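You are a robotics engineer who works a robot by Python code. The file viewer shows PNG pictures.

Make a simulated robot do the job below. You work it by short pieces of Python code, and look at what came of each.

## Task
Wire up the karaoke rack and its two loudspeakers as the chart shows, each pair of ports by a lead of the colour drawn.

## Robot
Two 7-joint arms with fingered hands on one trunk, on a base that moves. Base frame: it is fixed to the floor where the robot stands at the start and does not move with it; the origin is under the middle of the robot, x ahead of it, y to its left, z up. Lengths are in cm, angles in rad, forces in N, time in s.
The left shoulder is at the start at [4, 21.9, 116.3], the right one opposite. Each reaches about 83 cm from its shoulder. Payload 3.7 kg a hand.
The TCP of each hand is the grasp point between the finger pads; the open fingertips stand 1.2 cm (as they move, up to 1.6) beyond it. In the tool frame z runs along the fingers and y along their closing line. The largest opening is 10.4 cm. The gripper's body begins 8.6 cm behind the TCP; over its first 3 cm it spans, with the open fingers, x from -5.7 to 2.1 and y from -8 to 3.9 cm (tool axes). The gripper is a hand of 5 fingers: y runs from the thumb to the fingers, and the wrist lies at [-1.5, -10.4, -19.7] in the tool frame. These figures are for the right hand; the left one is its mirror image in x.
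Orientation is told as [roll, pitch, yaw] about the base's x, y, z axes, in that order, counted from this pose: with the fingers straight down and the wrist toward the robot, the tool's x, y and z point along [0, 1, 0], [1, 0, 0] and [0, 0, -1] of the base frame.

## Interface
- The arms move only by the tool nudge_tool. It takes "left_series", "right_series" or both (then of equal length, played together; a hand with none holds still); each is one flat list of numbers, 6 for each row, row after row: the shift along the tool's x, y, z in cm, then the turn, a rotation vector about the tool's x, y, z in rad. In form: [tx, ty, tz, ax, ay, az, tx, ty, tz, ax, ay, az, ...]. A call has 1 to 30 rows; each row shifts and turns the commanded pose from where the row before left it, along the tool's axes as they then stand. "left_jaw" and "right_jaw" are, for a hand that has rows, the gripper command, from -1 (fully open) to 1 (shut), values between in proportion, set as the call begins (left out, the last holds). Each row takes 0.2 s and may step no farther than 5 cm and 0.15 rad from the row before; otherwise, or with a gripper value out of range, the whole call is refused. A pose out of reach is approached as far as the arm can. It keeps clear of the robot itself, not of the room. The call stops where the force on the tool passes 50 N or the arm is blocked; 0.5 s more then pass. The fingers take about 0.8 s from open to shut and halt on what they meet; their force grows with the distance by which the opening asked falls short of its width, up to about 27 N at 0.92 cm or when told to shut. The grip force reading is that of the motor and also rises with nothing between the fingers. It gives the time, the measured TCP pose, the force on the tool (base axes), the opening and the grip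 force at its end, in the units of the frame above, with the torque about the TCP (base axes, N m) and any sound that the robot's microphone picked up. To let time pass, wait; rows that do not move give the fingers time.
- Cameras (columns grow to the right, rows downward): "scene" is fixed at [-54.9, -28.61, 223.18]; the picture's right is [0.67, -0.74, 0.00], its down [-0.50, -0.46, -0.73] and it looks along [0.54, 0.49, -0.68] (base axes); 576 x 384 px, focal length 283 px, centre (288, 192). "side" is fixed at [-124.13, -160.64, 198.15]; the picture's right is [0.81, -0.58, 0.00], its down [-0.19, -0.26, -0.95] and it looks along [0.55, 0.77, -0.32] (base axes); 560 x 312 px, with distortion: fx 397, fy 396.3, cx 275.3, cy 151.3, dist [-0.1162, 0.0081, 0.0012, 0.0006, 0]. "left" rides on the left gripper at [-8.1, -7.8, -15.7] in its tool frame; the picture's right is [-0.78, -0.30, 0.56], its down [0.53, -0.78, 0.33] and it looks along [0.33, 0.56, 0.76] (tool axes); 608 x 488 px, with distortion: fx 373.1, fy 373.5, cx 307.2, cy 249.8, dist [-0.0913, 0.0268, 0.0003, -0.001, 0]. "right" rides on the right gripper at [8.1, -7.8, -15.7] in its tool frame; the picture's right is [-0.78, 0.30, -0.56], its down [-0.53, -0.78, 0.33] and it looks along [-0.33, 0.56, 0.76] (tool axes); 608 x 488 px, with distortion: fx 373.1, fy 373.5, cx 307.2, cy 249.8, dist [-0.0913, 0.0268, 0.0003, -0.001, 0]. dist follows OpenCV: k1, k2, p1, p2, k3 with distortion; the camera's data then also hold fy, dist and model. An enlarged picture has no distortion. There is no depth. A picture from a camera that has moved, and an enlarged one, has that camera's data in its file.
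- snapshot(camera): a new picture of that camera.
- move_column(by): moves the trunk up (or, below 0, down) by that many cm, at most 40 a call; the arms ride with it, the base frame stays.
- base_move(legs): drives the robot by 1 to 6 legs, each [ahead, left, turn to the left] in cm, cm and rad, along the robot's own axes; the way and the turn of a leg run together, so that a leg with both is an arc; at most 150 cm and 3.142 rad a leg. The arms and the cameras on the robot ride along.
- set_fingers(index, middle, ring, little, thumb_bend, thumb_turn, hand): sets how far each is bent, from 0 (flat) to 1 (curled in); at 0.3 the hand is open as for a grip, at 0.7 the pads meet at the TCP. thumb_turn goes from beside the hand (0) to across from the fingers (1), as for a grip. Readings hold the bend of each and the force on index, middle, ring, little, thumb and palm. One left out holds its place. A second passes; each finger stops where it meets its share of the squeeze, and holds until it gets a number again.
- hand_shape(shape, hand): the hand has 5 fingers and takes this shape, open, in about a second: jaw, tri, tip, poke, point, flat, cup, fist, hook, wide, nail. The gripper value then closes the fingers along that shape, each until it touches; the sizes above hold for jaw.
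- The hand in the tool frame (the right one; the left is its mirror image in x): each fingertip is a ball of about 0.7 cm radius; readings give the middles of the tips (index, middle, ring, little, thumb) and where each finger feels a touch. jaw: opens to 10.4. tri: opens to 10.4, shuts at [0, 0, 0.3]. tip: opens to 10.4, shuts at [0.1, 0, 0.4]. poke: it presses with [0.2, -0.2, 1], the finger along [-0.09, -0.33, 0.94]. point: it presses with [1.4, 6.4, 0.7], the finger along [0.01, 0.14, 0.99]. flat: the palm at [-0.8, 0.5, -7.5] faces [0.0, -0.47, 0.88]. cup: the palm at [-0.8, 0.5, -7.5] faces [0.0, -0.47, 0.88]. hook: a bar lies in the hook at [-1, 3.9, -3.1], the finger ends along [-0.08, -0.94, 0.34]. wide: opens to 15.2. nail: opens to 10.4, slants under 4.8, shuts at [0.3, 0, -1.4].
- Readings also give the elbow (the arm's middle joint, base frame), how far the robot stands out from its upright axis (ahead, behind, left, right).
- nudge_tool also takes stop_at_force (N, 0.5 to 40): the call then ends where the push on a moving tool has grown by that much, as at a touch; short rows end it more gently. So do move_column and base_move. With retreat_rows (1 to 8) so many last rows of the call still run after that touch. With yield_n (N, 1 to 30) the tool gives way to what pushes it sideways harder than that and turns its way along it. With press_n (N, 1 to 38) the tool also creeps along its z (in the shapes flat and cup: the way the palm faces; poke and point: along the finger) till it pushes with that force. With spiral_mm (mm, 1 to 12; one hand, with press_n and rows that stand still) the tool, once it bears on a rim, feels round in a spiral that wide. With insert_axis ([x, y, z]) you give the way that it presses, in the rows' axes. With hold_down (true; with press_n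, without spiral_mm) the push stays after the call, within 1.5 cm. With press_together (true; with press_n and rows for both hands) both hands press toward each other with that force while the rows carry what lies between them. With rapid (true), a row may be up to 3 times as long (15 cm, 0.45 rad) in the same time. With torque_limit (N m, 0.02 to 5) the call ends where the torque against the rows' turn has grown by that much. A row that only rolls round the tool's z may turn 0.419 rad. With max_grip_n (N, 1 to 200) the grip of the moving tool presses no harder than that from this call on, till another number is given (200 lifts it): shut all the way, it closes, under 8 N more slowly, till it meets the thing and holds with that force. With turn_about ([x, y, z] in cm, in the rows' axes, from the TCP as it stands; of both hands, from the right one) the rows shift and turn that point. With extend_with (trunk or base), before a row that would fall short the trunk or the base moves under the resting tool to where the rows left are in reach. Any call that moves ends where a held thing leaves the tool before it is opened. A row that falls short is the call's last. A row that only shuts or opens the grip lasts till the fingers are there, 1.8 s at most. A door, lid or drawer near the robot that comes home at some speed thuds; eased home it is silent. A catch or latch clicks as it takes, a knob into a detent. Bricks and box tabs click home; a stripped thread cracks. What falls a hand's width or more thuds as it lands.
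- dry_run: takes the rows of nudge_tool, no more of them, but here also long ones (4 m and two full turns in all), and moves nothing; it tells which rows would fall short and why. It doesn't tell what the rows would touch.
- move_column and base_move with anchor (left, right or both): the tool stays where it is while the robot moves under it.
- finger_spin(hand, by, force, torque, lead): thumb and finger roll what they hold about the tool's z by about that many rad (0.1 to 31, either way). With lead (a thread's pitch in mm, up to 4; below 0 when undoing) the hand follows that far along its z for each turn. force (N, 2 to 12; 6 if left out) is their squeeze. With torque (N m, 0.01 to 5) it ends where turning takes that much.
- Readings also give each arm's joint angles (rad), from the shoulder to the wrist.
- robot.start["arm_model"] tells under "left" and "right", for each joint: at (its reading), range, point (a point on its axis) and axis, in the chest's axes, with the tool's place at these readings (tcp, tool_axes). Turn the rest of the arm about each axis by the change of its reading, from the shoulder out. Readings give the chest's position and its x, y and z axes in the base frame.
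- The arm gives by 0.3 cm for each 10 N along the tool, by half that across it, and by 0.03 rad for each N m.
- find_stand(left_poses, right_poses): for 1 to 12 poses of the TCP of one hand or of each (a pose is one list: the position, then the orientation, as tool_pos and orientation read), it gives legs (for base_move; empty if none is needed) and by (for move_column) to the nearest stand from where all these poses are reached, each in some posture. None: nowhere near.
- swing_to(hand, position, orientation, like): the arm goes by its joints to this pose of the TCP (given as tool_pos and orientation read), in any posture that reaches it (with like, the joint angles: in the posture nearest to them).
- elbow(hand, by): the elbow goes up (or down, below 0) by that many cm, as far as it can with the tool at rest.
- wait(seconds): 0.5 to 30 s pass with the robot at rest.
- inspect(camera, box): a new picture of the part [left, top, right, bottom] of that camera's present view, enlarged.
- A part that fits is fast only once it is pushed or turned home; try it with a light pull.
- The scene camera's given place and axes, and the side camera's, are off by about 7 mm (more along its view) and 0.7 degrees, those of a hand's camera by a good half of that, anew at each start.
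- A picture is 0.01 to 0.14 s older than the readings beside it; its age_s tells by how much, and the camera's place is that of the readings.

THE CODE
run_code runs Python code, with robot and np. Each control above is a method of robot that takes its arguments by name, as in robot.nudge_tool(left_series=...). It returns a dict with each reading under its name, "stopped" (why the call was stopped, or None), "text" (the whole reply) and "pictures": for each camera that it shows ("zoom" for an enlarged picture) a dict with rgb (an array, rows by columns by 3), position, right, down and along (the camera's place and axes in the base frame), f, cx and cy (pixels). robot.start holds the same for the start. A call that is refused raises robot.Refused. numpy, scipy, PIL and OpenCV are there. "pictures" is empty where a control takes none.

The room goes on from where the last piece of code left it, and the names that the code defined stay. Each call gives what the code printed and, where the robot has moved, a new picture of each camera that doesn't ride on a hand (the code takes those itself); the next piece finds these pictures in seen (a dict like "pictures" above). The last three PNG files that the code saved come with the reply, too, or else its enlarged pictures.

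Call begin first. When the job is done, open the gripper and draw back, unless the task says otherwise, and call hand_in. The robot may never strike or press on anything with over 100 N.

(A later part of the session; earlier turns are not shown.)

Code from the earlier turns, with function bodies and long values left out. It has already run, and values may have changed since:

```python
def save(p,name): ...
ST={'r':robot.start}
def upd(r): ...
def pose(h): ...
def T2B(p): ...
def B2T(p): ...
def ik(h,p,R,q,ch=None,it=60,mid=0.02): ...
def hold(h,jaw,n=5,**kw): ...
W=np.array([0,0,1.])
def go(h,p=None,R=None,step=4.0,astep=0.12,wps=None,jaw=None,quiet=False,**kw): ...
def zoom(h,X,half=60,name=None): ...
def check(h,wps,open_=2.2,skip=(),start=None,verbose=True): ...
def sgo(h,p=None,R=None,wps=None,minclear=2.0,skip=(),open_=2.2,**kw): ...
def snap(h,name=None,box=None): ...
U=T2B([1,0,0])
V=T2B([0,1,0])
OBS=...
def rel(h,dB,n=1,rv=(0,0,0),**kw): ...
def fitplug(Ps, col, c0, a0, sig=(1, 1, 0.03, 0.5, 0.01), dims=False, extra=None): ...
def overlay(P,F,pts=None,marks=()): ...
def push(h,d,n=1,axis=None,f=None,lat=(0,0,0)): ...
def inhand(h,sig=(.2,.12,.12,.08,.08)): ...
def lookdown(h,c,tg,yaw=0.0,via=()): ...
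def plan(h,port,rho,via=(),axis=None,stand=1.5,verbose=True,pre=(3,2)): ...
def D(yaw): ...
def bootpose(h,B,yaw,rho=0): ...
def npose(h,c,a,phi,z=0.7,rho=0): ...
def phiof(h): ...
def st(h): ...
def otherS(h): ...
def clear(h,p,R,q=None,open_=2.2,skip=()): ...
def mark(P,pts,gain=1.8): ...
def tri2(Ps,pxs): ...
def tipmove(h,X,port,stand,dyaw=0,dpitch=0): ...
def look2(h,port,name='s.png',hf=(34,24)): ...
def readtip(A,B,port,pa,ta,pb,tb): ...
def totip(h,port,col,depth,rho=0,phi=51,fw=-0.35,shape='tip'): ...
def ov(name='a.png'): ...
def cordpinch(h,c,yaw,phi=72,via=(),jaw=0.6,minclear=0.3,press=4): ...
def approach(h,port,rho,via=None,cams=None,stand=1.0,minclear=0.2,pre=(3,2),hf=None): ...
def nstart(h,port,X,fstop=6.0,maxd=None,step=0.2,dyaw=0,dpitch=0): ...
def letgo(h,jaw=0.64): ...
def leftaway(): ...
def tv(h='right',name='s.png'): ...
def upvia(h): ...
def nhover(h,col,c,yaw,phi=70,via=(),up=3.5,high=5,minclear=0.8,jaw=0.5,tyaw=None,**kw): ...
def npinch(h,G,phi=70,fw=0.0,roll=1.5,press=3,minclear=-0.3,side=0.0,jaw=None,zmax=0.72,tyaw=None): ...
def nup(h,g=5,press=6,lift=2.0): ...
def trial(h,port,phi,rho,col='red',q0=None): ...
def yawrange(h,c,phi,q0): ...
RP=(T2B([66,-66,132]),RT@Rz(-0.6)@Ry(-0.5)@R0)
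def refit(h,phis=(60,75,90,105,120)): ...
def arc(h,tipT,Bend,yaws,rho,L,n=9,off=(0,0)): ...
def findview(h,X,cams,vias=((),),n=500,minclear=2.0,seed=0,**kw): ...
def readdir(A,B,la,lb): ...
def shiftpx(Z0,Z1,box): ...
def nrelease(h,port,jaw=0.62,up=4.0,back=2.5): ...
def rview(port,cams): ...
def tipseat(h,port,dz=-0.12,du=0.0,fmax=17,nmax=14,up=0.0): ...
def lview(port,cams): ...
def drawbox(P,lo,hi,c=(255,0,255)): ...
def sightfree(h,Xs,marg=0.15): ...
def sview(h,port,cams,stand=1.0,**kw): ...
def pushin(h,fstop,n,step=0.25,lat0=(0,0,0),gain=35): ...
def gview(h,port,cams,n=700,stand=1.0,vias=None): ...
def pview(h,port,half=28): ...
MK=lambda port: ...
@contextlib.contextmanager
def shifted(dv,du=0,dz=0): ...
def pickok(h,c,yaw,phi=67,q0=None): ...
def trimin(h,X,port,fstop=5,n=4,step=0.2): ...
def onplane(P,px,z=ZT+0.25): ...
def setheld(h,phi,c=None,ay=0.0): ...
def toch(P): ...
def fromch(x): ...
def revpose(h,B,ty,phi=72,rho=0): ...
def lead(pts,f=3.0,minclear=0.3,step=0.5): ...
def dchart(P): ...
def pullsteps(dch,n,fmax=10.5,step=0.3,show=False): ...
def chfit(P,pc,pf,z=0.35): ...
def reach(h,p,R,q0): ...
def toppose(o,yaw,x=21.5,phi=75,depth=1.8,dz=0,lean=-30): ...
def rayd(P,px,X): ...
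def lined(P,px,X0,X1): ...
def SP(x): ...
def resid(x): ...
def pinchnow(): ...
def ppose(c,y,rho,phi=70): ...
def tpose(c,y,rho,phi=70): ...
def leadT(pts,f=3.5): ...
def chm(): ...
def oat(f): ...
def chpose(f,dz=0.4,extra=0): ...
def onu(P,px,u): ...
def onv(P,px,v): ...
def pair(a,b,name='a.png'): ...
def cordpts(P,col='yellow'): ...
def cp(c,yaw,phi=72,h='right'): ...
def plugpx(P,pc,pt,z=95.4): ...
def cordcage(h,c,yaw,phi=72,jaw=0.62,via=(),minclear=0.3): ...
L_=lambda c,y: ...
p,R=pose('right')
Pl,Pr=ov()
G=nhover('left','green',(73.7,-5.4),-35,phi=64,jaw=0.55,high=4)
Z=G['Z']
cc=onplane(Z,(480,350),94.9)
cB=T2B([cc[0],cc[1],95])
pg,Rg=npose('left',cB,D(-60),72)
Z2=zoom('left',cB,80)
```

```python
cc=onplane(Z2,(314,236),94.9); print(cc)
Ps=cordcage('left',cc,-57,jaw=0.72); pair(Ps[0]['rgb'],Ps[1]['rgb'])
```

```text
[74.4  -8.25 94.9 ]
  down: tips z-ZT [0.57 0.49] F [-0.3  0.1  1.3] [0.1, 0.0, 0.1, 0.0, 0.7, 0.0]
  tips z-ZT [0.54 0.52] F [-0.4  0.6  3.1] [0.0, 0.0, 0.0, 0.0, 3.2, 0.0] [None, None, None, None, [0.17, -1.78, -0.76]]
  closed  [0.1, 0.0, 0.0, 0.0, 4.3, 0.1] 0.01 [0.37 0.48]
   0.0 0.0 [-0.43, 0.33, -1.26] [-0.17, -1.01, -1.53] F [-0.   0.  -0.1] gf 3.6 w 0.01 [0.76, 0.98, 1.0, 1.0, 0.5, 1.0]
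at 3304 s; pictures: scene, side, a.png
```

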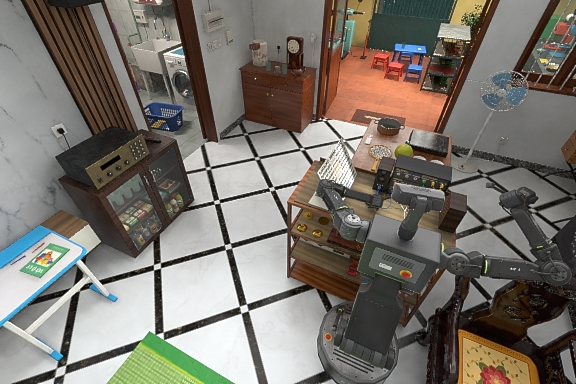

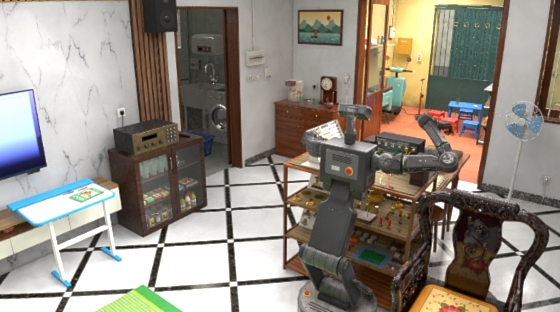

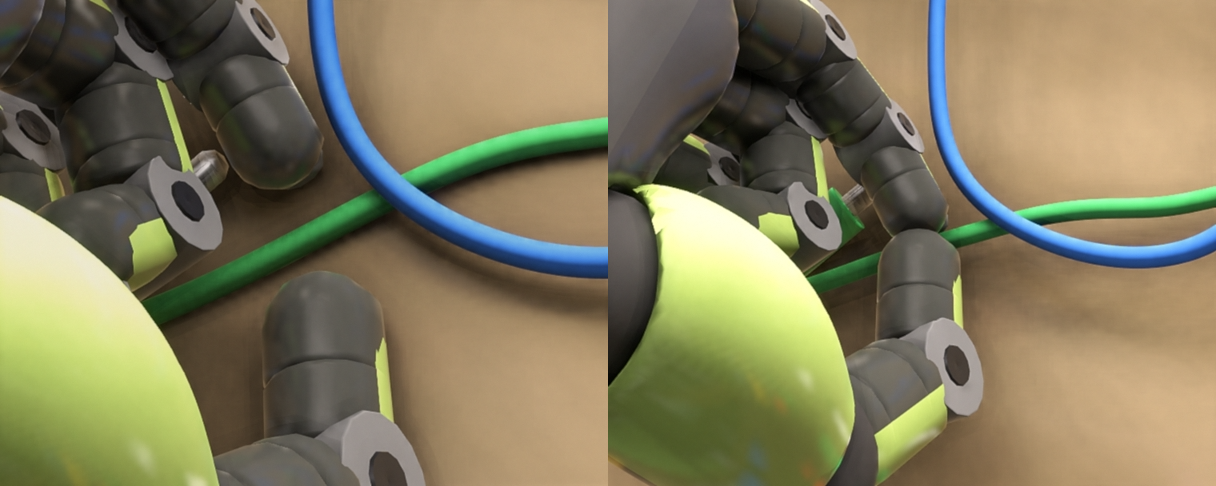

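```python
wps=[L_((71.5,-10,1.3),-55),L_((68.5,-15,1.6),-40),L_((67.5,-20,4),-30),L_((67.3,-23,9.5),-25)]
c=check('left',wps,1.3,('tips','table'))
r=go('left',wps=wps[:2],step=0.6,astep=0.04,stop_at_force=3); P0=snap('left')
r=go('left',wps=wps[2:],step=0.5,astep=0.04,stop_at_force=3); upd(robot.wait(seconds=2)); st('left')
ok=findview('right',T2B([64,-19,98]),[[66,-52,118],[62,-50,116],[70,-50,120],[64,-54,122]],vias=((),[(T2B([66,-50,124]),None)]),n=800)
pair(P0['rgb'],zoom('right',T2B([64,-20,99]),120)['rgb'])
```

```text
check left clear (4.8, 'chart', 'arm', 56) margin 0.31 err 0.00 q [ 2.02 -0.01 -2.    1.87 -1.66  1.62 -0.12]
left t=3308.2 stop: None uvz [ 68.72 -14.89  95.57] F(uvz) [0.28 0.23 0.4 ] w 0.01 gf 4.0 q [ 1.48  0.44 -1.78  2.11 -2.36  1.8  -0.51]
left t=3313.9 stop: None uvz [ 67.64 -22.8  103.62] F(uvz) [ 0.35 -0.21 -0.3 ] w 0.01 gf 3.4 q [ 1.87  0.05 -1.86  1.88 -1.78  1.79 -0.15]
   0.0 0.0 [-0.43, 0.33, -1.26] [-0.17, -1.01, -1.53] F [-0.  -0.1 -0.1] gf 4.0 w 0.01 [0.76, 0.98, 1.0, 1.0, 0.5, 1.0]
  candidates 126
  cam [ 68.08 -49.5  123.07] tcp [ 57.41 -44.39 108.47]
at 3321 s; pictures: scene, side, a.png
```

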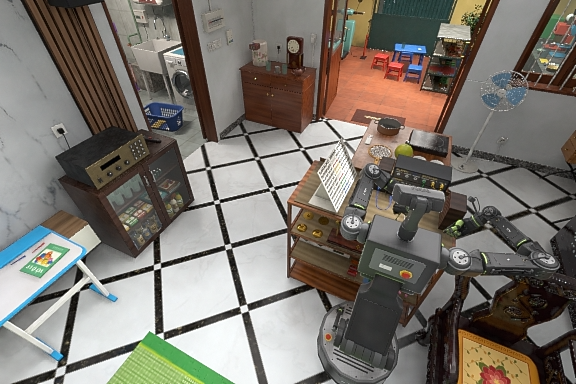

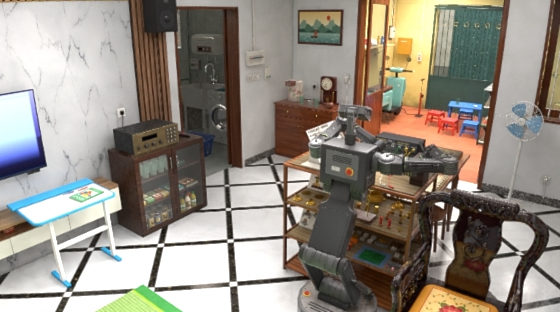

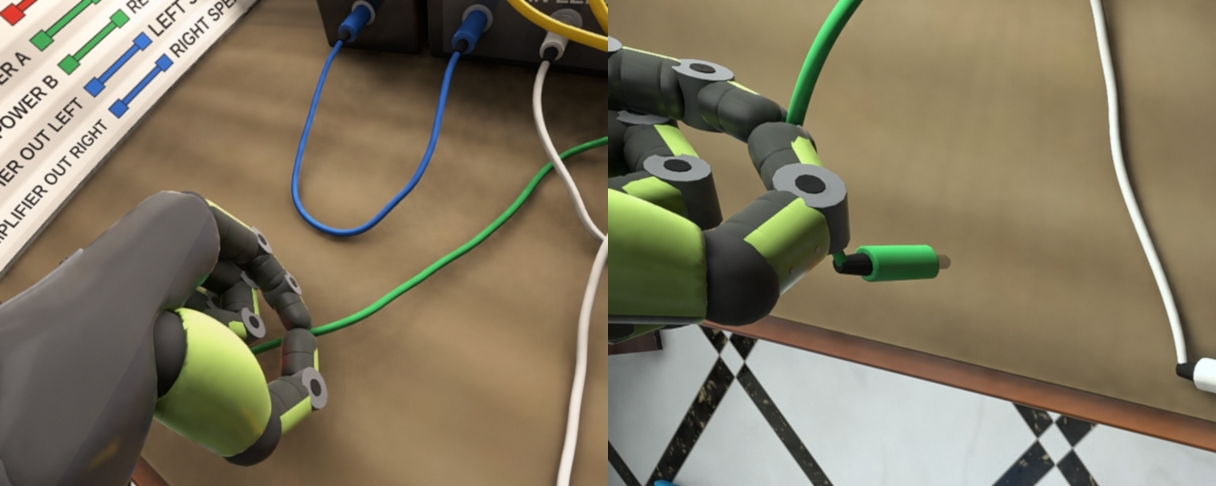

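```python
r=go('left',wps=[L_((67.8,-22,7.5),-25),L_((68.2,-18.5,5),-25),L_((68.6,-15.5,2.8),-25),L_((68.7,-14.6,1.6),-25)],step=0.35,astep=0.04,stop_at_force=3); upd(robot.wait(seconds=0.7))
Z=zoom('right',T2B([65,-17,96]),110); pair(snap('left')['rgb'],Z['rgb'])
```

```text
left t=3328.6 stop: None uvz [ 68.96 -14.19  95.53] F(uvz) [-0.85 -0.05  0.3 ] w 0.01 gf 3.8 q [ 1.77  0.26 -2.07  2.02 -2.02  1.66 -0.11]
at 3329 s; pictures: scene, side, a.png
```

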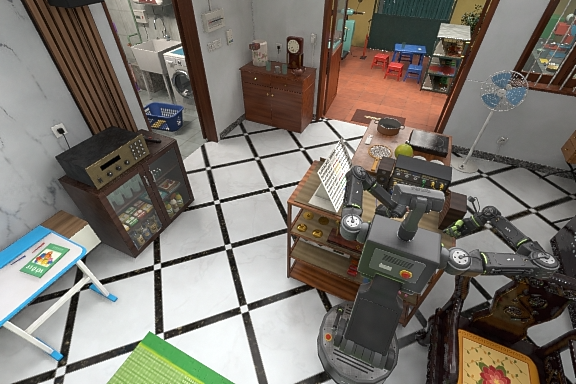

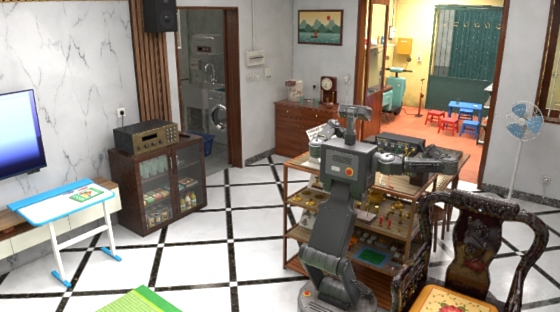

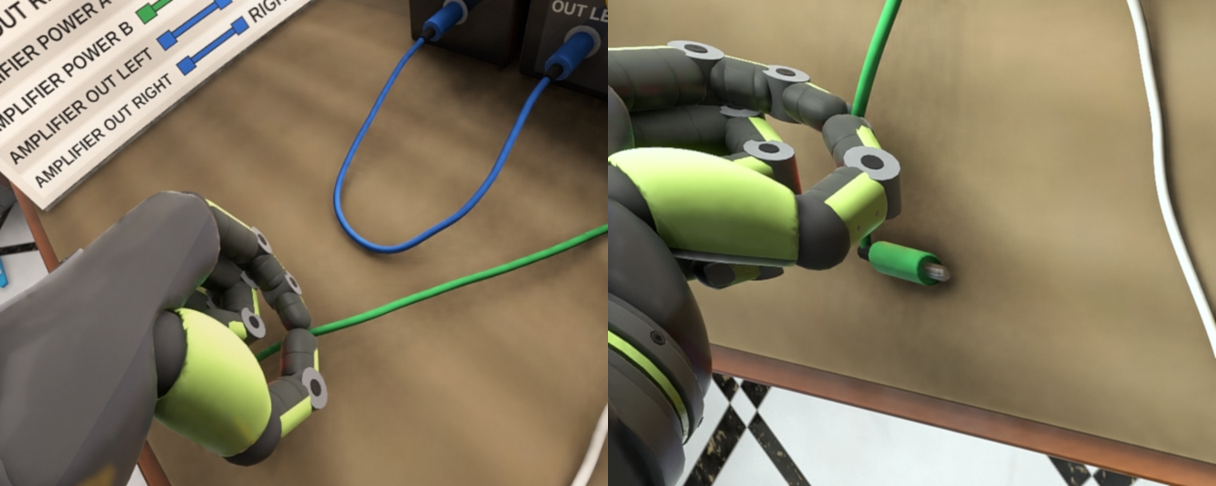

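```python
rel('left',-W*0.7,2); hold('left',0.55,n=4,max_grip_n=200); rel('left',W*6,5); upd(robot.wait(seconds=0.7))
Z=zoom('right',T2B([65,-16,96]),110); save(Z,'b.png')
c_,y_=plugpx(Z,(296,263),(340,274),95.3)
qL=np.array(ST['r']['left_joint angles']); print(pickok('left',c_,y_,64,qL))
F=fitplug([Z],'green',T2B([c_[0],c_[1],95.3]),D(y_),sig=(1,1,0.03,0.5,0.01)); print(B2T(F['c']),B2T(F['a']))
```

```text
plug [ 64.4 -15.2  95.3] -92.9
(0.23, 8.9)
[ 64.03 -14.79  95.31] [-0.42 -0.91 -0.01]
at 3334 s; pictures: scene, side, b.png
```

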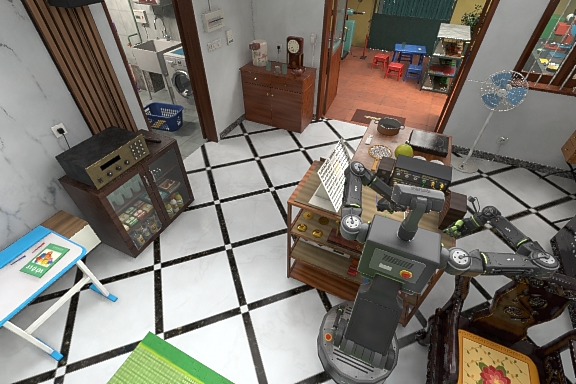

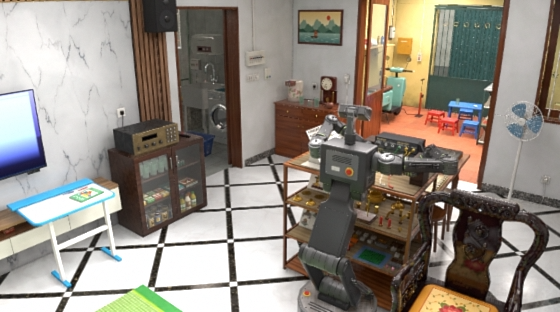

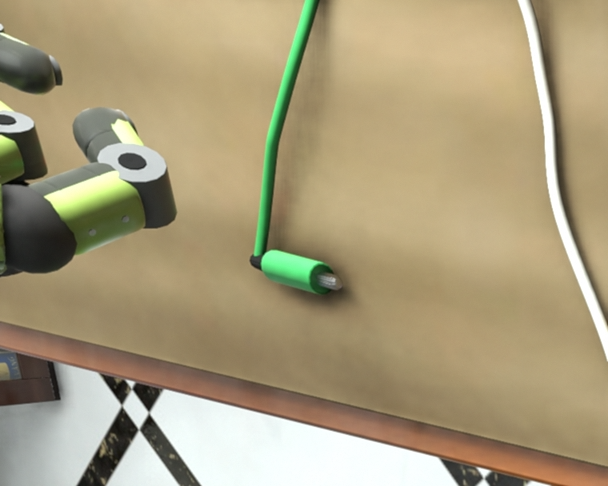

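```python
c_,y_=plugpx(Z,(293,272),(340,284),95.3); print(pickok('left',c_,y_,64,qL))
p,R=pose('right'); sgo('right',wps=[(p+W*12+U*5,R),RP],skip=('tips',))
G=nhover('left','green',c_,y_,phi=64,jaw=0.55,high=3)
```

```text
plug [ 64.1 -15.   95.3] -93.0
(0.21, 9.2)
right t=3338.6 stop: None uvz [ 65.87 -65.86 132.15] F(uvz) [-0.3   0.72 -0.1 ] w 2.36 gf 0.0 q [ 2.54  1.39 -1.74  2.17 -2.12  1.77 -2.06]
green c [ 63.94 -14.67  95.36] yaw -94.5 pitch 2.2 r 0.577 L 2.600 [(0.41, 99)]
at 3342 s; pictures: scene, side, 3949_zoom.png
```

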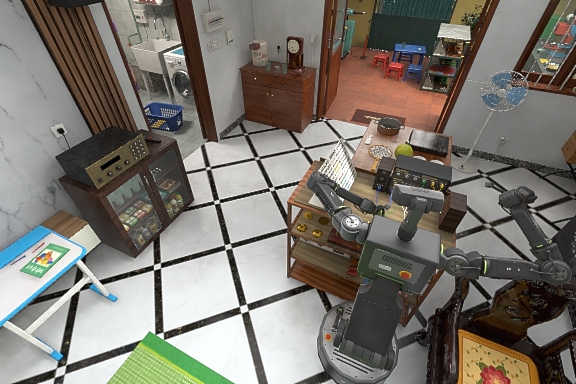

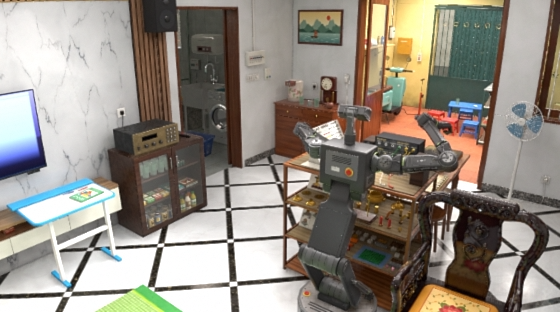

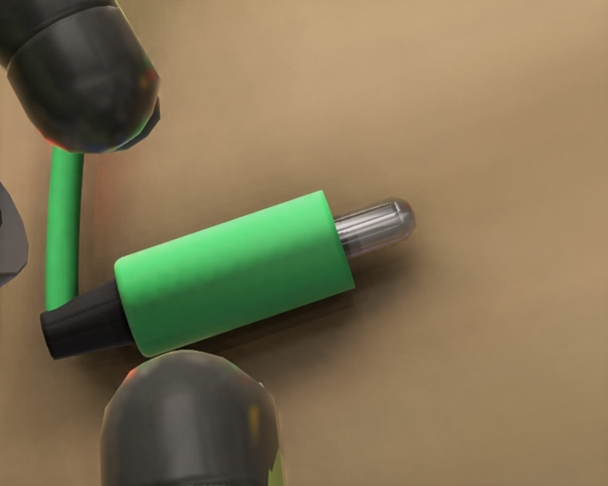

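```python
a,G2=npinch('left',G,phi=64,fw=-0.2)
F=nup('left',g=16,press=6)
pair(ST['Zd']['rgb'],overlay(F['Z'],F))
via=[bootpose('left',(67,-17,101),-70,0),bootpose('left',(70,-21,106.5),-40,-15),bootpose('left',(74,-23.5,111.5),-15,-30),bootpose('left',(78.5,-25,114),0,-40)]
for rho in (-35,-40,-48): 
    c=plan('left','T3',rho,via=via,stand=1.1,verbose=True,pre=(2,0.7))
```

```text
tips z-ZT [0.62 0.54] F [0.4 0.5 2.5] [0.0, 0.1, 0.1, 0.0, 2.7, 0.1] [None, None, None, None, [0.2, -2.29, -0.76]]
  closed  [18.1, 0.1, 0.0, 0.0, 19.1, 0.1] 0.57 [0.47 0.53]
  held 7.0 6.7 ct [-0.54 -0.26 -1.41] at [-0.89 -0.06  0.45] [(0.37, 84)] tips [-0.34, 0.8, -1.27] [-0.32, -1.33, -1.49]
  phi 63.2 [-0.12  0.18]
   7.0 6.7 [-0.34, 0.8, -1.27] [-0.32, -1.33, -1.49] F [ 0.2 -0.2 -0. ] gf 7.0 w 0.45 [0.75, 1.0, 1.0, 1.0, 0.5, 1.0]
check left clear (0.7, 'rack', 'hand', 9) margin 0.18 err 0.00 q [ 1.8  -0.07 -1.73  0.78 -1.6   1.46 -0.42]
check left clear (0.7, 'rack', 'hand', 9) margin 0.18 err 0.00 q [ 1.79 -0.01 -1.7   0.85 -1.58  1.41 -0.39]
check left clear (0.7, 'rack', 'hand', 9) margin 0.18 err 0.00 q [ 1.76  0.08 -1.65  0.93 -1.55  1.33 -0.36]
at 3351 s; pictures: scene, side, a.png
```

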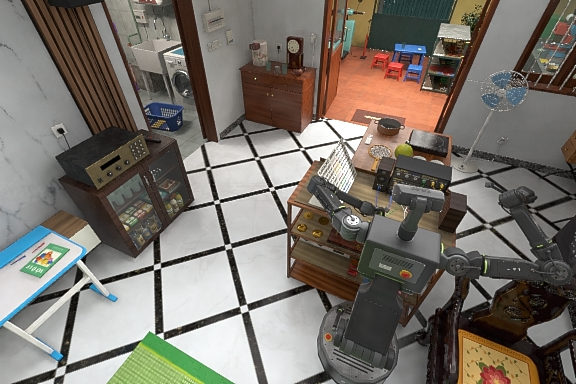

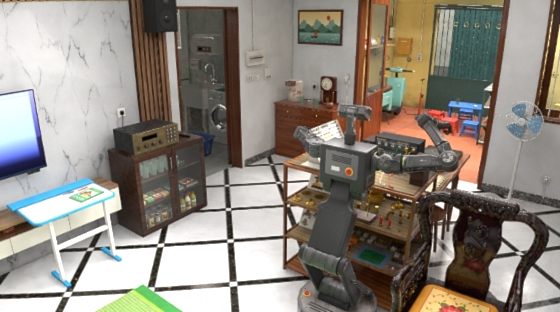

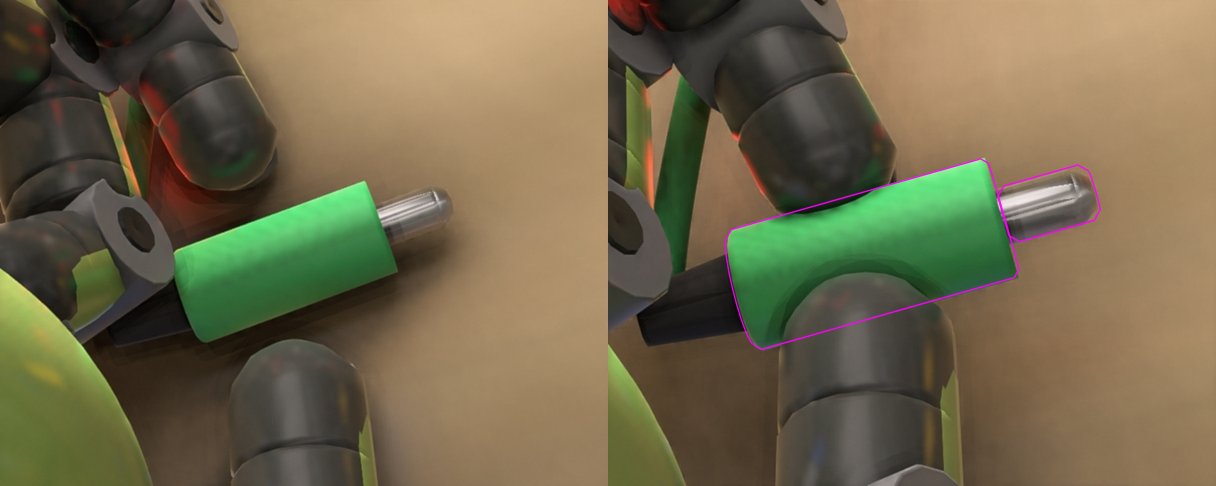

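```python
via=[bootpose('left',(67,-16,103),-85,0),bootpose('left',(71,-20,108),-50,-15),bootpose('left',(75,-23.5,112),-18,-32),bootpose('left',(78.5,-25,114),0,-42)]
sgo('left',wps=via,minclear=0.5,skip=('tips',),open_=1.3,step=0.8,astep=0.05,stop_at_force=4); upd(robot.wait(seconds=0.5)); st('left')
F=inhand('left',sig=(.1,.08,.08,.05,.05)); print(phiof('left'))
pair(snap('left')['rgb'],overlay(F['Z'],F))
```

```text
left t=3363.2 stop: None uvz [ 80.67 -25.77 112.86] F(uvz) [0.06 0.19 0.3 ] w 0.47 gf 7.0 q [ 1.78  0.22 -1.52  1.42 -1.68  1.55 -0.04]
   8.0 7.6 [-0.34, 0.8, -1.27] [-0.1, -1.25, -1.51] F [-0.   0.1 -0.2] gf 7.6 w 0.47 [0.75, 1.0, 1.0, 1.0, 0.5, 1.0]
  held 8.0 7.6 ct [-0.51 -0.32 -1.54] at [-0.86 -0.13  0.49] [(0.43, 88)] tips [-0.34, 0.8, -1.27] [-0.1, -1.25, -1.51]
60.60855526556458
at 3364 s; pictures: scene, side, a.png
```

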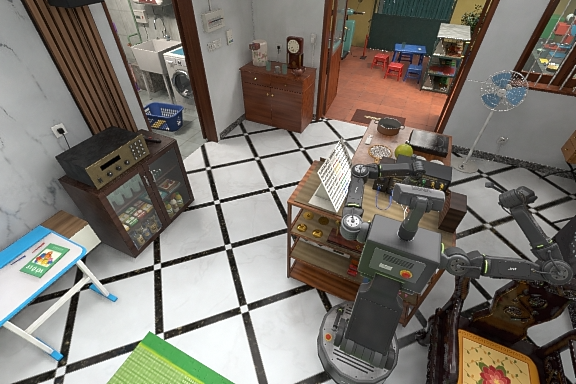

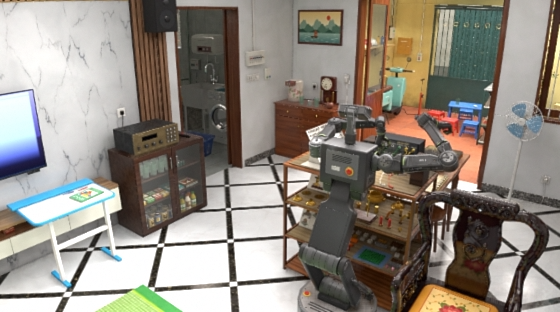

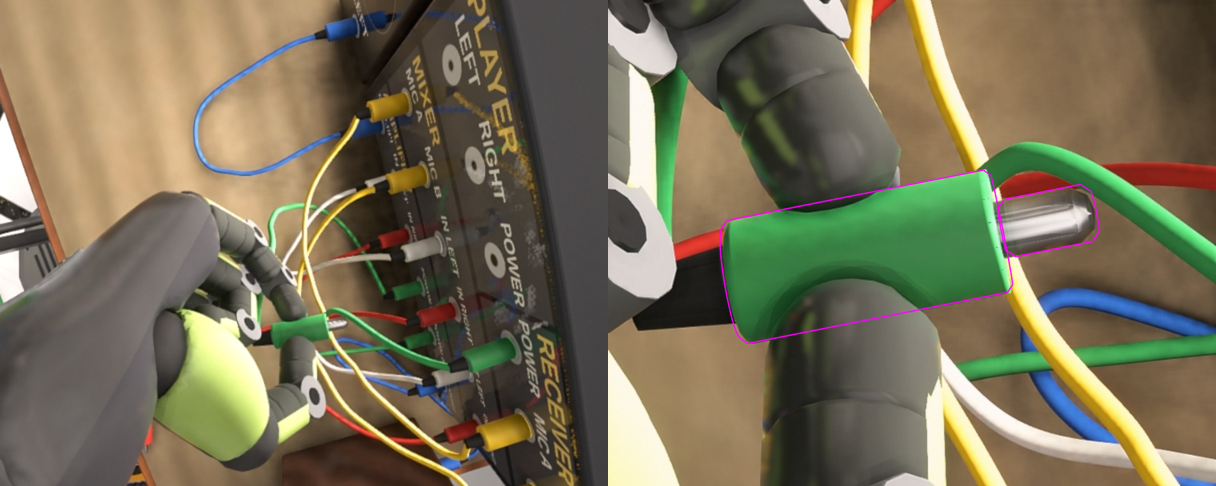

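```python
wps,c=plan('left','T3',-42,stand=1.1,pre=(2,1.0))
sgo('left',wps=wps,minclear=0.2,skip=('tips',),open_=1.3,step=0.7,astep=0.05,stop_at_force=4); upd(robot.wait(seconds=0.5)); st('left')
ok=sview('right','T3',[[80,-48,128],[78,-50,126],[76,-48,126],[82,-46,130],[74,-46,124]],n=1200)
A,B=look2('left','T3',hf=(40,26))
```

```text
check left clear (0.5, 'rack', 'hand', 9) margin 0.39 err 0.00 q [ 1.78 -0.01 -1.68  0.84 -1.59  1.42 -0.3 ]
left t=3367.2 stop: None uvz [ 88.16 -25.87 110.63] F(uvz) [-0.79  0.14 -0.4 ] w 0.41 gf 7.3 q [ 1.73  0.05 -1.56  0.99 -1.71  1.5  -0.21]
   8.0 7.5 [-0.34, 0.8, -1.27] [-0.1, -1.25, -1.51] F [ 0.  -0.8  0.3] gf 7.3 w 0.41 [0.75, 1.0, 1.0, 1.0, 0.5, 1.0]
  candidates 2
  cam [ 83.83 -46.68 133.15] tcp [ 81.37 -35.25 118.43]
None T3
at 3372 s; pictures: scene, side, s.png
```

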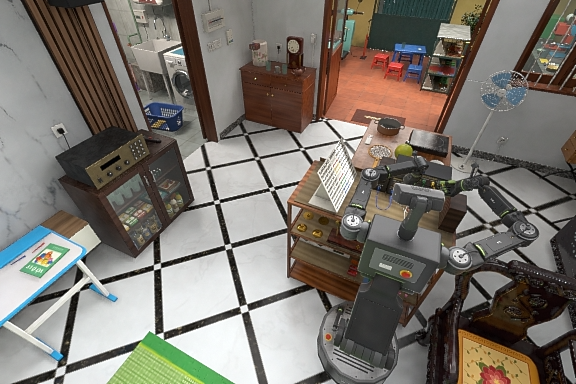

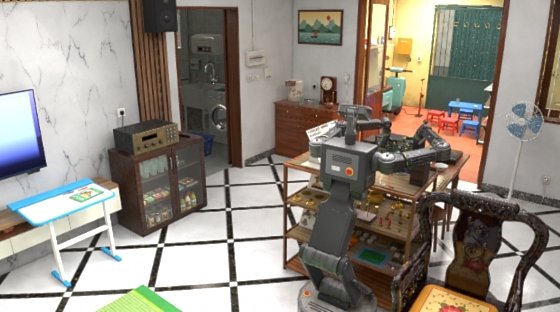

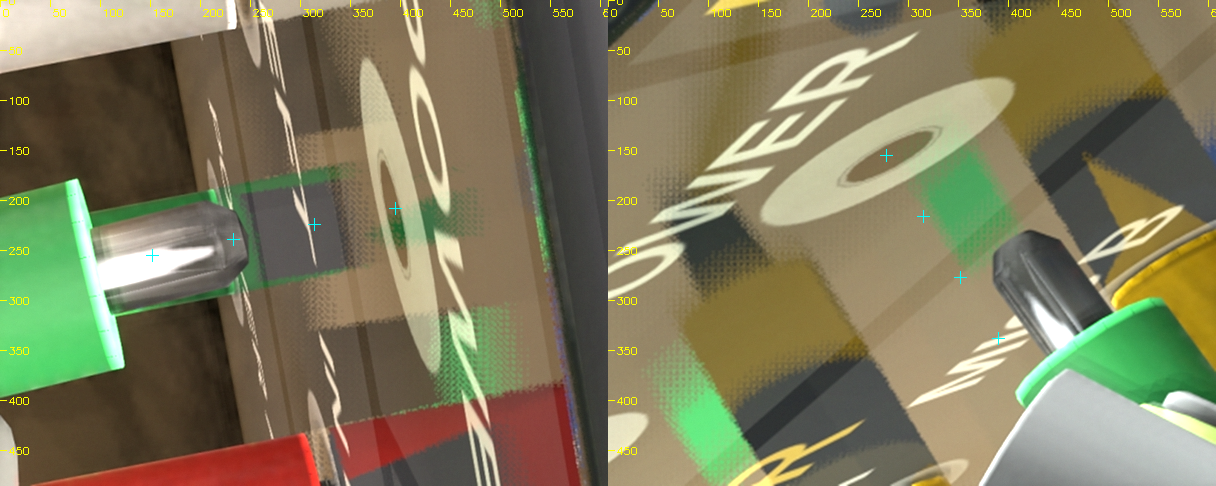

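```python
X=readtip(A,B,'T3',(396,217),(241,244),(282,157),(407,241))
y,pt=readdir(A,B,[(98,272),(241,244)],[(474,337),(408,243)])
y,pt=readdir(A,B,[(0,197),(72,180)],[(385,275),(440,360)])
```

```text
tip-port [-0.91 -0.14 -0.46] [0.014, 0.014] pinch->tip yaw 1.5 pitch -1.8
  dir yaw 1.3 pitch 3.6 (planes 64 deg apart)
  dir yaw 2.2 pitch -0.3 (planes 63 deg apart)
at 3372 s; pictures: none, as the robot has not moved
```

```python
r=tipmove('left',X,'T3',0.55,-1.5,-1.0); st('left')
A,B=look2('left','T3',hf=(40,26))
```

```text
7.9 7.5 [-0.34, 0.8, -1.27] [-0.1, -1.25, -1.51] F [0.2 0.1 0.1] gf 7.5 w 0.41 [0.75, 1.0, 1.0, 1.0, 0.5, 1.0]
None T3
at 3373 s; pictures: scene, side, s.png
```

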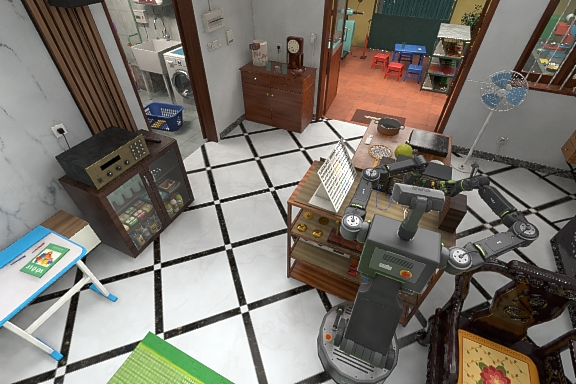

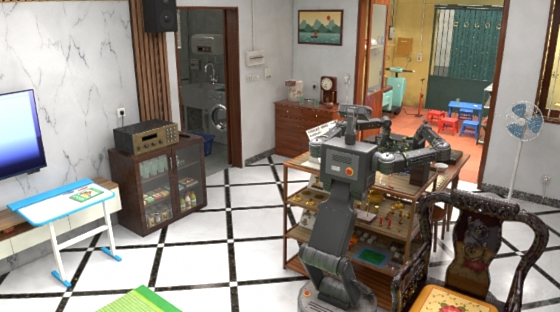

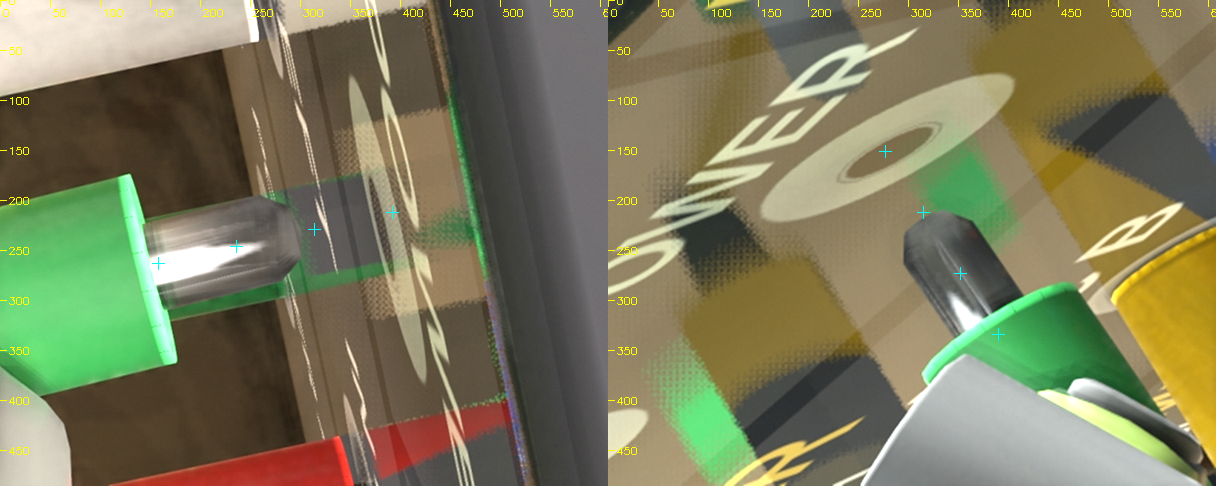

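```python
X=readtip(A,B,'T3',(384,229),(293,236),(281,153),(318,221))
r=trimin('left',X,'T3',fstop=5,n=3,step=0.18)
A,B=look2('left','T3',hf=(50,36))
```

```text
tip-port [-0.55  0.07 -0.03] [0.018, 0.018] pinch->tip yaw 0.0 pitch -3.6
  trim [ 0.   -0.07  0.03] 0.55
  push 0.43  uvz [ 88.82 -25.8  111.13] F [0.  0.4 0.1] T [0.01 0.02 0.01] fing 8.1 7.6  
  push 0.18  uvz [ 89.03 -25.73 111.22] F [-0.6  0.3 -0.3] T [ 0.02 -0.02  0.02] fing 7.9 6.9  
  push 0.18  uvz [ 89.2  -25.66 111.11] F [-2.9  0.3 -0.8] T [-0.04  0.02  0.09] fing 15.5 11.7  
  push 0.18  uvz [ 89.3  -25.6  111.11] F [-3.5  0.3 -1.5] T [-0.02  0.02  0.06] fing 15.7 12.9  
   15.7 12.9 [-0.58, 0.84, -1.22] [-0.23, -1.33, -1.47] F [-3.5  0.3 -1.5] gf 16.4 w 0.35 [0.75, 1.0, 1.0, 1.0, 0.5, 1.0]
None None
at 3378 s; pictures: scene, side, s.png
```

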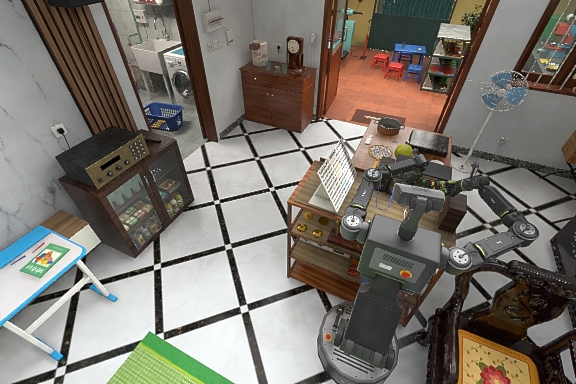

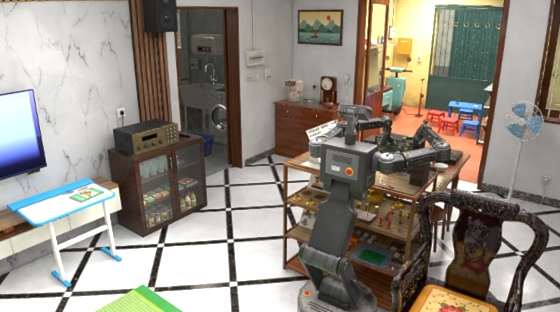

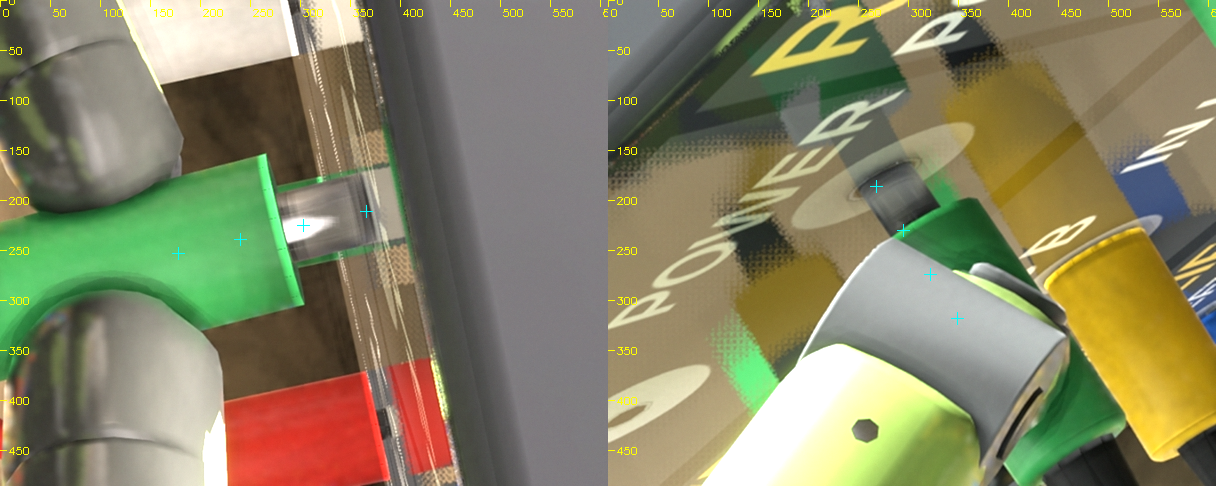

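```python
hold('left',1,n=2,max_grip_n=22)
r=pushin('left',17,8,step=0.2)
A,B=look2('left','T3',hf=(50,36))
```

```text
push 0.20  uvz [ 89.43 -25.78 111.26] F [-2.6 -1.5  1.3] T [ 0.04 -0.04  0.  ] fing 18.4 19.7  
  push 0.20  uvz [ 89.54 -25.78 111.22] F [-5.6 -1.  -0.1] T [-0.01 -0.05  0.01] fing 21.3 21.1  
  push 0.20  uvz [ 89.68 -25.69 111.18] F [-9.2 -0.3 -0.7] T [-0.02 -0.06  0.02] fing 21.9 20.7  
  push 0.20  uvz [ 89.69 -25.77 111.22] F [-10.6  -0.3  -0.4] T [-0.01 -0.08  0.07] fing 22.2 21.0  
  push 0.20  uvz [ 90.22 -25.7  111.18] F [-11.7   0.7   0. ] T [ 0.02 -0.11  0.01] fing 23.0 22.2  
  push 0.20  uvz [ 90.1  -25.7  111.22] F [-9.8 -0.8  1.2] T [ 0.04 -0.13 -0.01] fing 21.6 22.6 ['heard: snap'] 
   21.6 22.6 [-0.39, 0.81, -1.29] [0.02, -1.23, -1.45] F [-9.8 -0.8  1.2] gf 21.6 w 0.27 [0.75, 1.0, 1.0, 1.0, 0.5, 1.0]
None None
at 3385 s; pictures: scene, side, s.png
```

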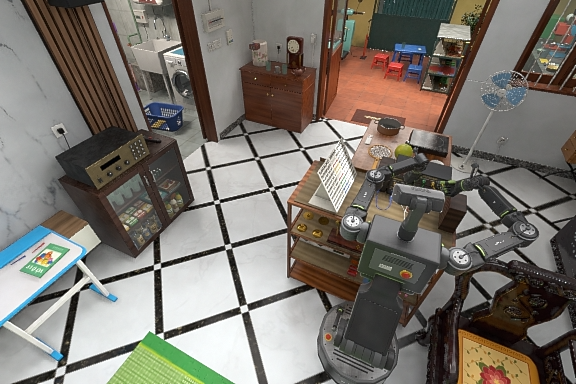

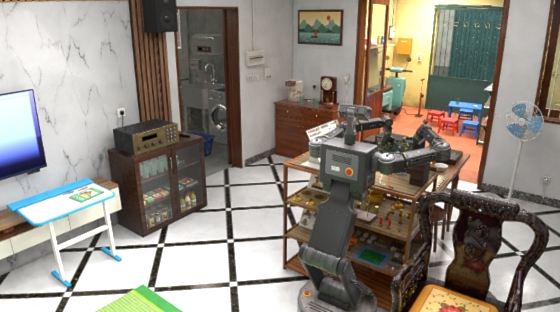

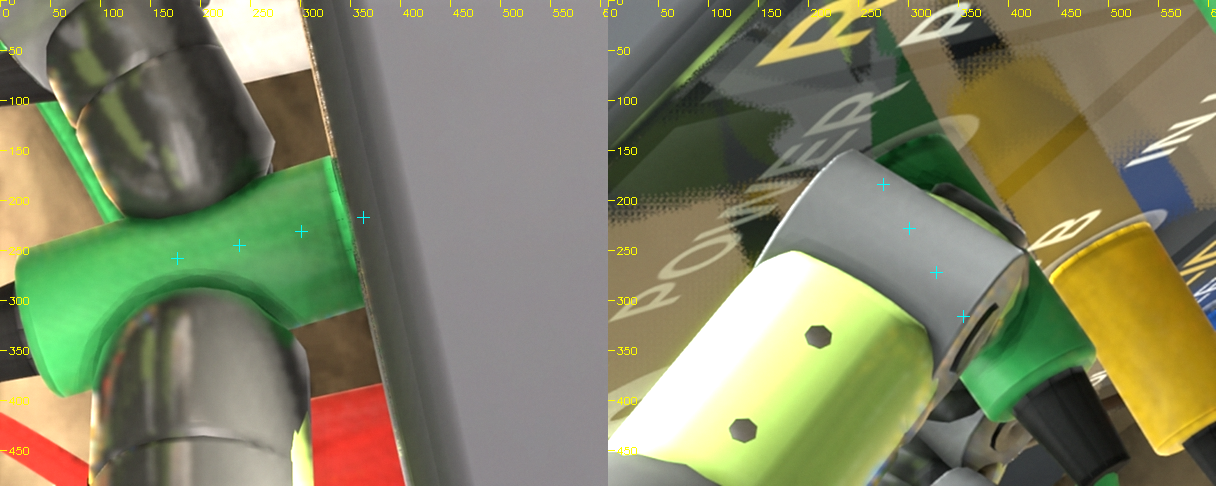

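```python
r=push('left',0.12)
p,R=pose('right'); sgo('right',p+W*6-V*10-U*5,R,skip=('tips',))
nrelease('left','T3',jaw=0.64)
Pl,Pr=ov()
Pl2=lookdown('left',[58,-6,128.],[84,-14,102],0.1); save(zoom('left',T2B([84,-26,105]),170),'c.png')
```

```text
push 0.12  uvz [ 90.11 -25.69 111.22] F [-12.2  -0.8   0.9] T [-0.   -0.11  0.02] fing 22.0 22.9  
right t=3387.5 stop: None uvz [ 76.33 -45.31 124.5 ] F(uvz) [-0.35  0.21  0.3 ] w 2.36 gf 0.0 q [ 1.99  1.12 -1.62  1.59 -1.01  1.24 -1.36]
  pull test 2.0 N 20.2
at 3405 s; pictures: scene, side, a.png, c.png
```

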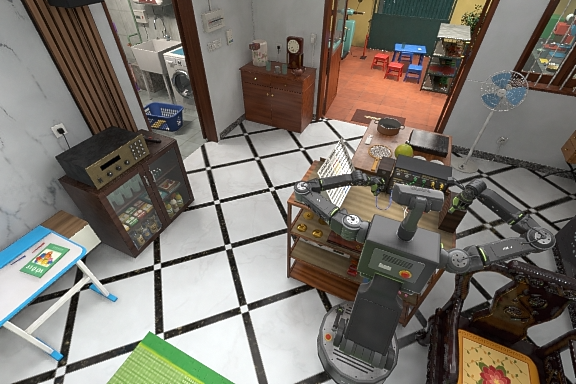

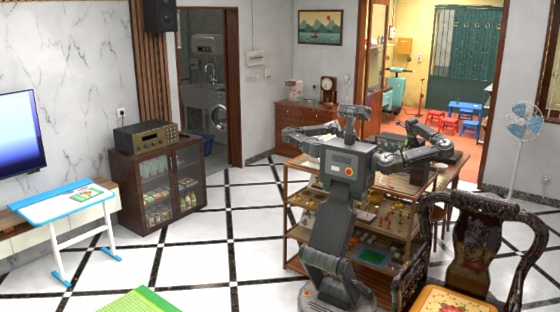

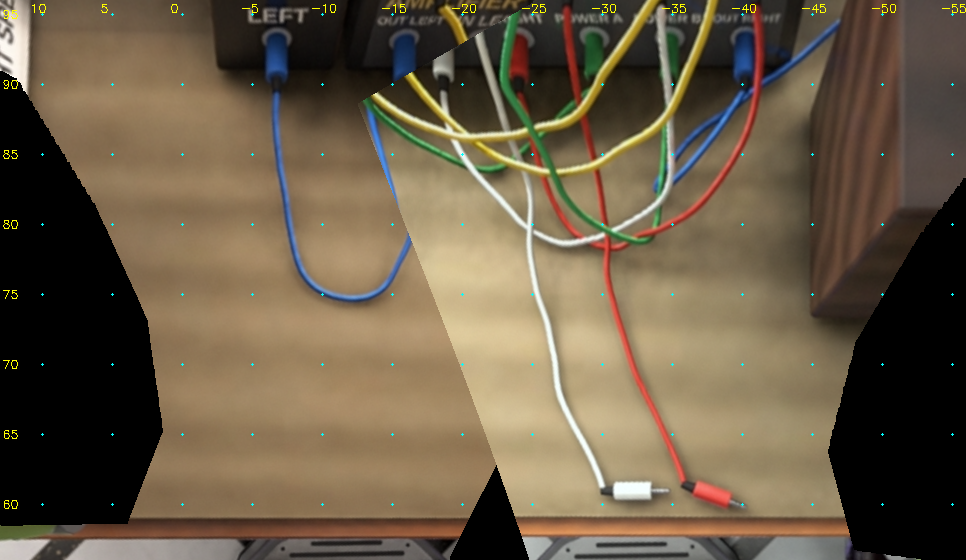

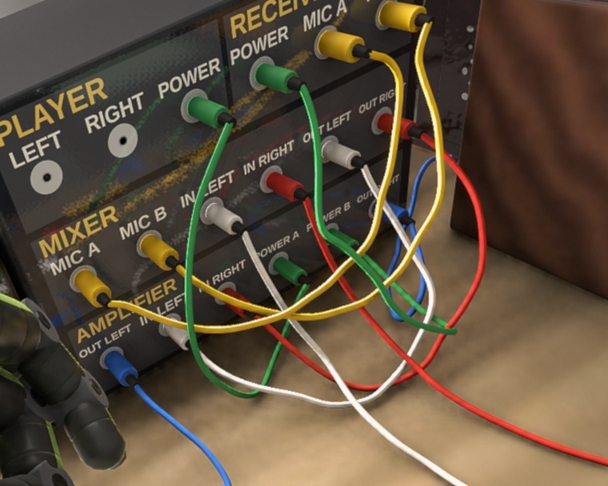

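```python
OBS['w2']=([60.4,-34.7,94.7],[61.7,-30.0,95.95])
for phi in (64,68,72):
    pg,Rg=npose('left',T2B([60.8,-37.8,95.3]),D(-110),phi)
    print(phi); check('left',[(T2B([62,-25,112]),Rg),(pg+W*7,Rg),(pg-W*0.2,Rg)],1.8,('tips','table'))
    q=ik('left',pg,Rg,qL,it=60,mid=0.05)[0]; print(clear('left',pg-W*0.2,Rg,q,1.8,('tips',)))
sgo('right',*RP)
pg,Rg=npose('left',T2B([60.8,-37.8,95.3]),D(-110),66)
G=nhover('left','red',(60.8,-37.8),-110,phi=66,jaw=0.58,via=[(T2B([62,-25,112]),Rg)])
```

```text
64
check left clear (-0.1, 'w2', 'hand', 25) margin 0.24 err 0.00 q [ 1.33  0.21 -1.73  1.97 -2.56  1.05 -1.33]
(-0.1, 'w2', 'hand', 25)
68
check left clear (0.1, 'w2', 'hand', 25) margin 0.24 err 0.00 q [ 1.41  0.16 -1.79  1.96 -2.52  1.08 -1.3 ]
(0.1, 'table', 'hand', 9)
72
check left clear (0.4, 'w2', 'hand', 25) margin 0.23 err 0.00 q [ 1.47  0.11 -1.83  1.95 -2.47  1.12 -1.28]
(0.1, 'table', 'hand', 9)
right t=3406.9 stop: None uvz [ 66.02 -66.01 132.12] F(uvz) [ 0.78  0.49 -0.7 ] w 2.36 gf 0.1 q [ 2.43  1.38 -1.61  2.15 -2.13  1.79 -2.08]
red c [ 60.49 -37.88  95.29] yaw -111.5 pitch 2.8 r 0.600 L 2.610 [(0.43, 103)]
at 3411 s; pictures: scene, side, 4033_zoom.png
```

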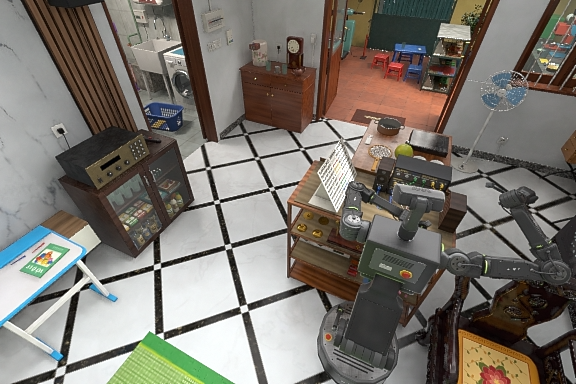

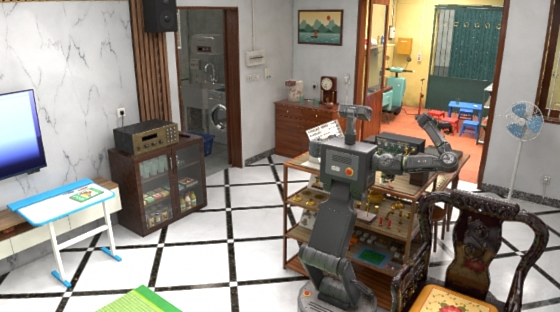

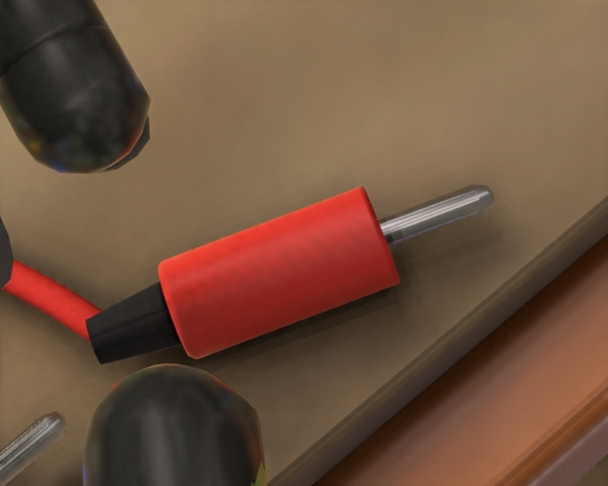

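```python
OBS.pop('w2')
a,G2=npinch('left',G,phi=68,fw=-0.25)
F=nup('left',g=16,press=6)
pair(ST['Zd']['rgb'],overlay(F['Z'],F))
via=[bootpose('left',(64,-33,102),-95,0),bootpose('left',(69,-26,107.5),-55,-10),bootpose('left',(73.5,-21,112),-18,-25),bootpose('left',(77.5,-20,114.5),0,-32)]
for rho in (-25,-32,-40): 
    c=plan('left','T2',rho,via=via,stand=1.1,verbose=True,pre=(2,1))
```

```text
tips z-ZT [0.39 0.59] F [-1.2 -0.4  2.6] [0.1, 0.0, 0.0, 0.0, 1.9, 0.1] [None, None, None, None, [0.19, -1.91, -0.72]]
  closed  [14.5, 0.1, 0.1, 0.1, 17.0, 0.1] 0.58 [0.49 0.58]
  held 6.5 6.6 ct [-0.47 -0.16 -1.28] at [-0.92 -0.02  0.4 ] [(0.36, 85)] tips [-0.41, 0.82, -1.39] [-0.31, -1.35, -1.44]
  phi 66.5 [0.08 0.16]
   6.5 6.6 [-0.41, 0.82, -1.39] [-0.31, -1.35, -1.44] F [0.3 0.1 0. ] gf 7.2 w 0.59 [0.75, 1.0, 1.0, 1.0, 0.5, 1.0]
check left clear (0.8, 'rack', 'hand', 9) margin 0.39 err 0.00 q [ 1.83 -0.   -1.8   0.84 -1.62  1.53 -0.54]
check left clear (0.8, 'rack', 'hand', 9) margin 0.39 err 0.00 q [ 1.82  0.08 -1.76  0.91 -1.59  1.47 -0.51]
check left clear (0.8, 'rack', 'hand', 9) margin 0.39 err 0.00 q [ 1.8   0.16 -1.7   0.98 -1.55  1.4  -0.49]
at 3420 s; pictures: scene, side, a.png
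```

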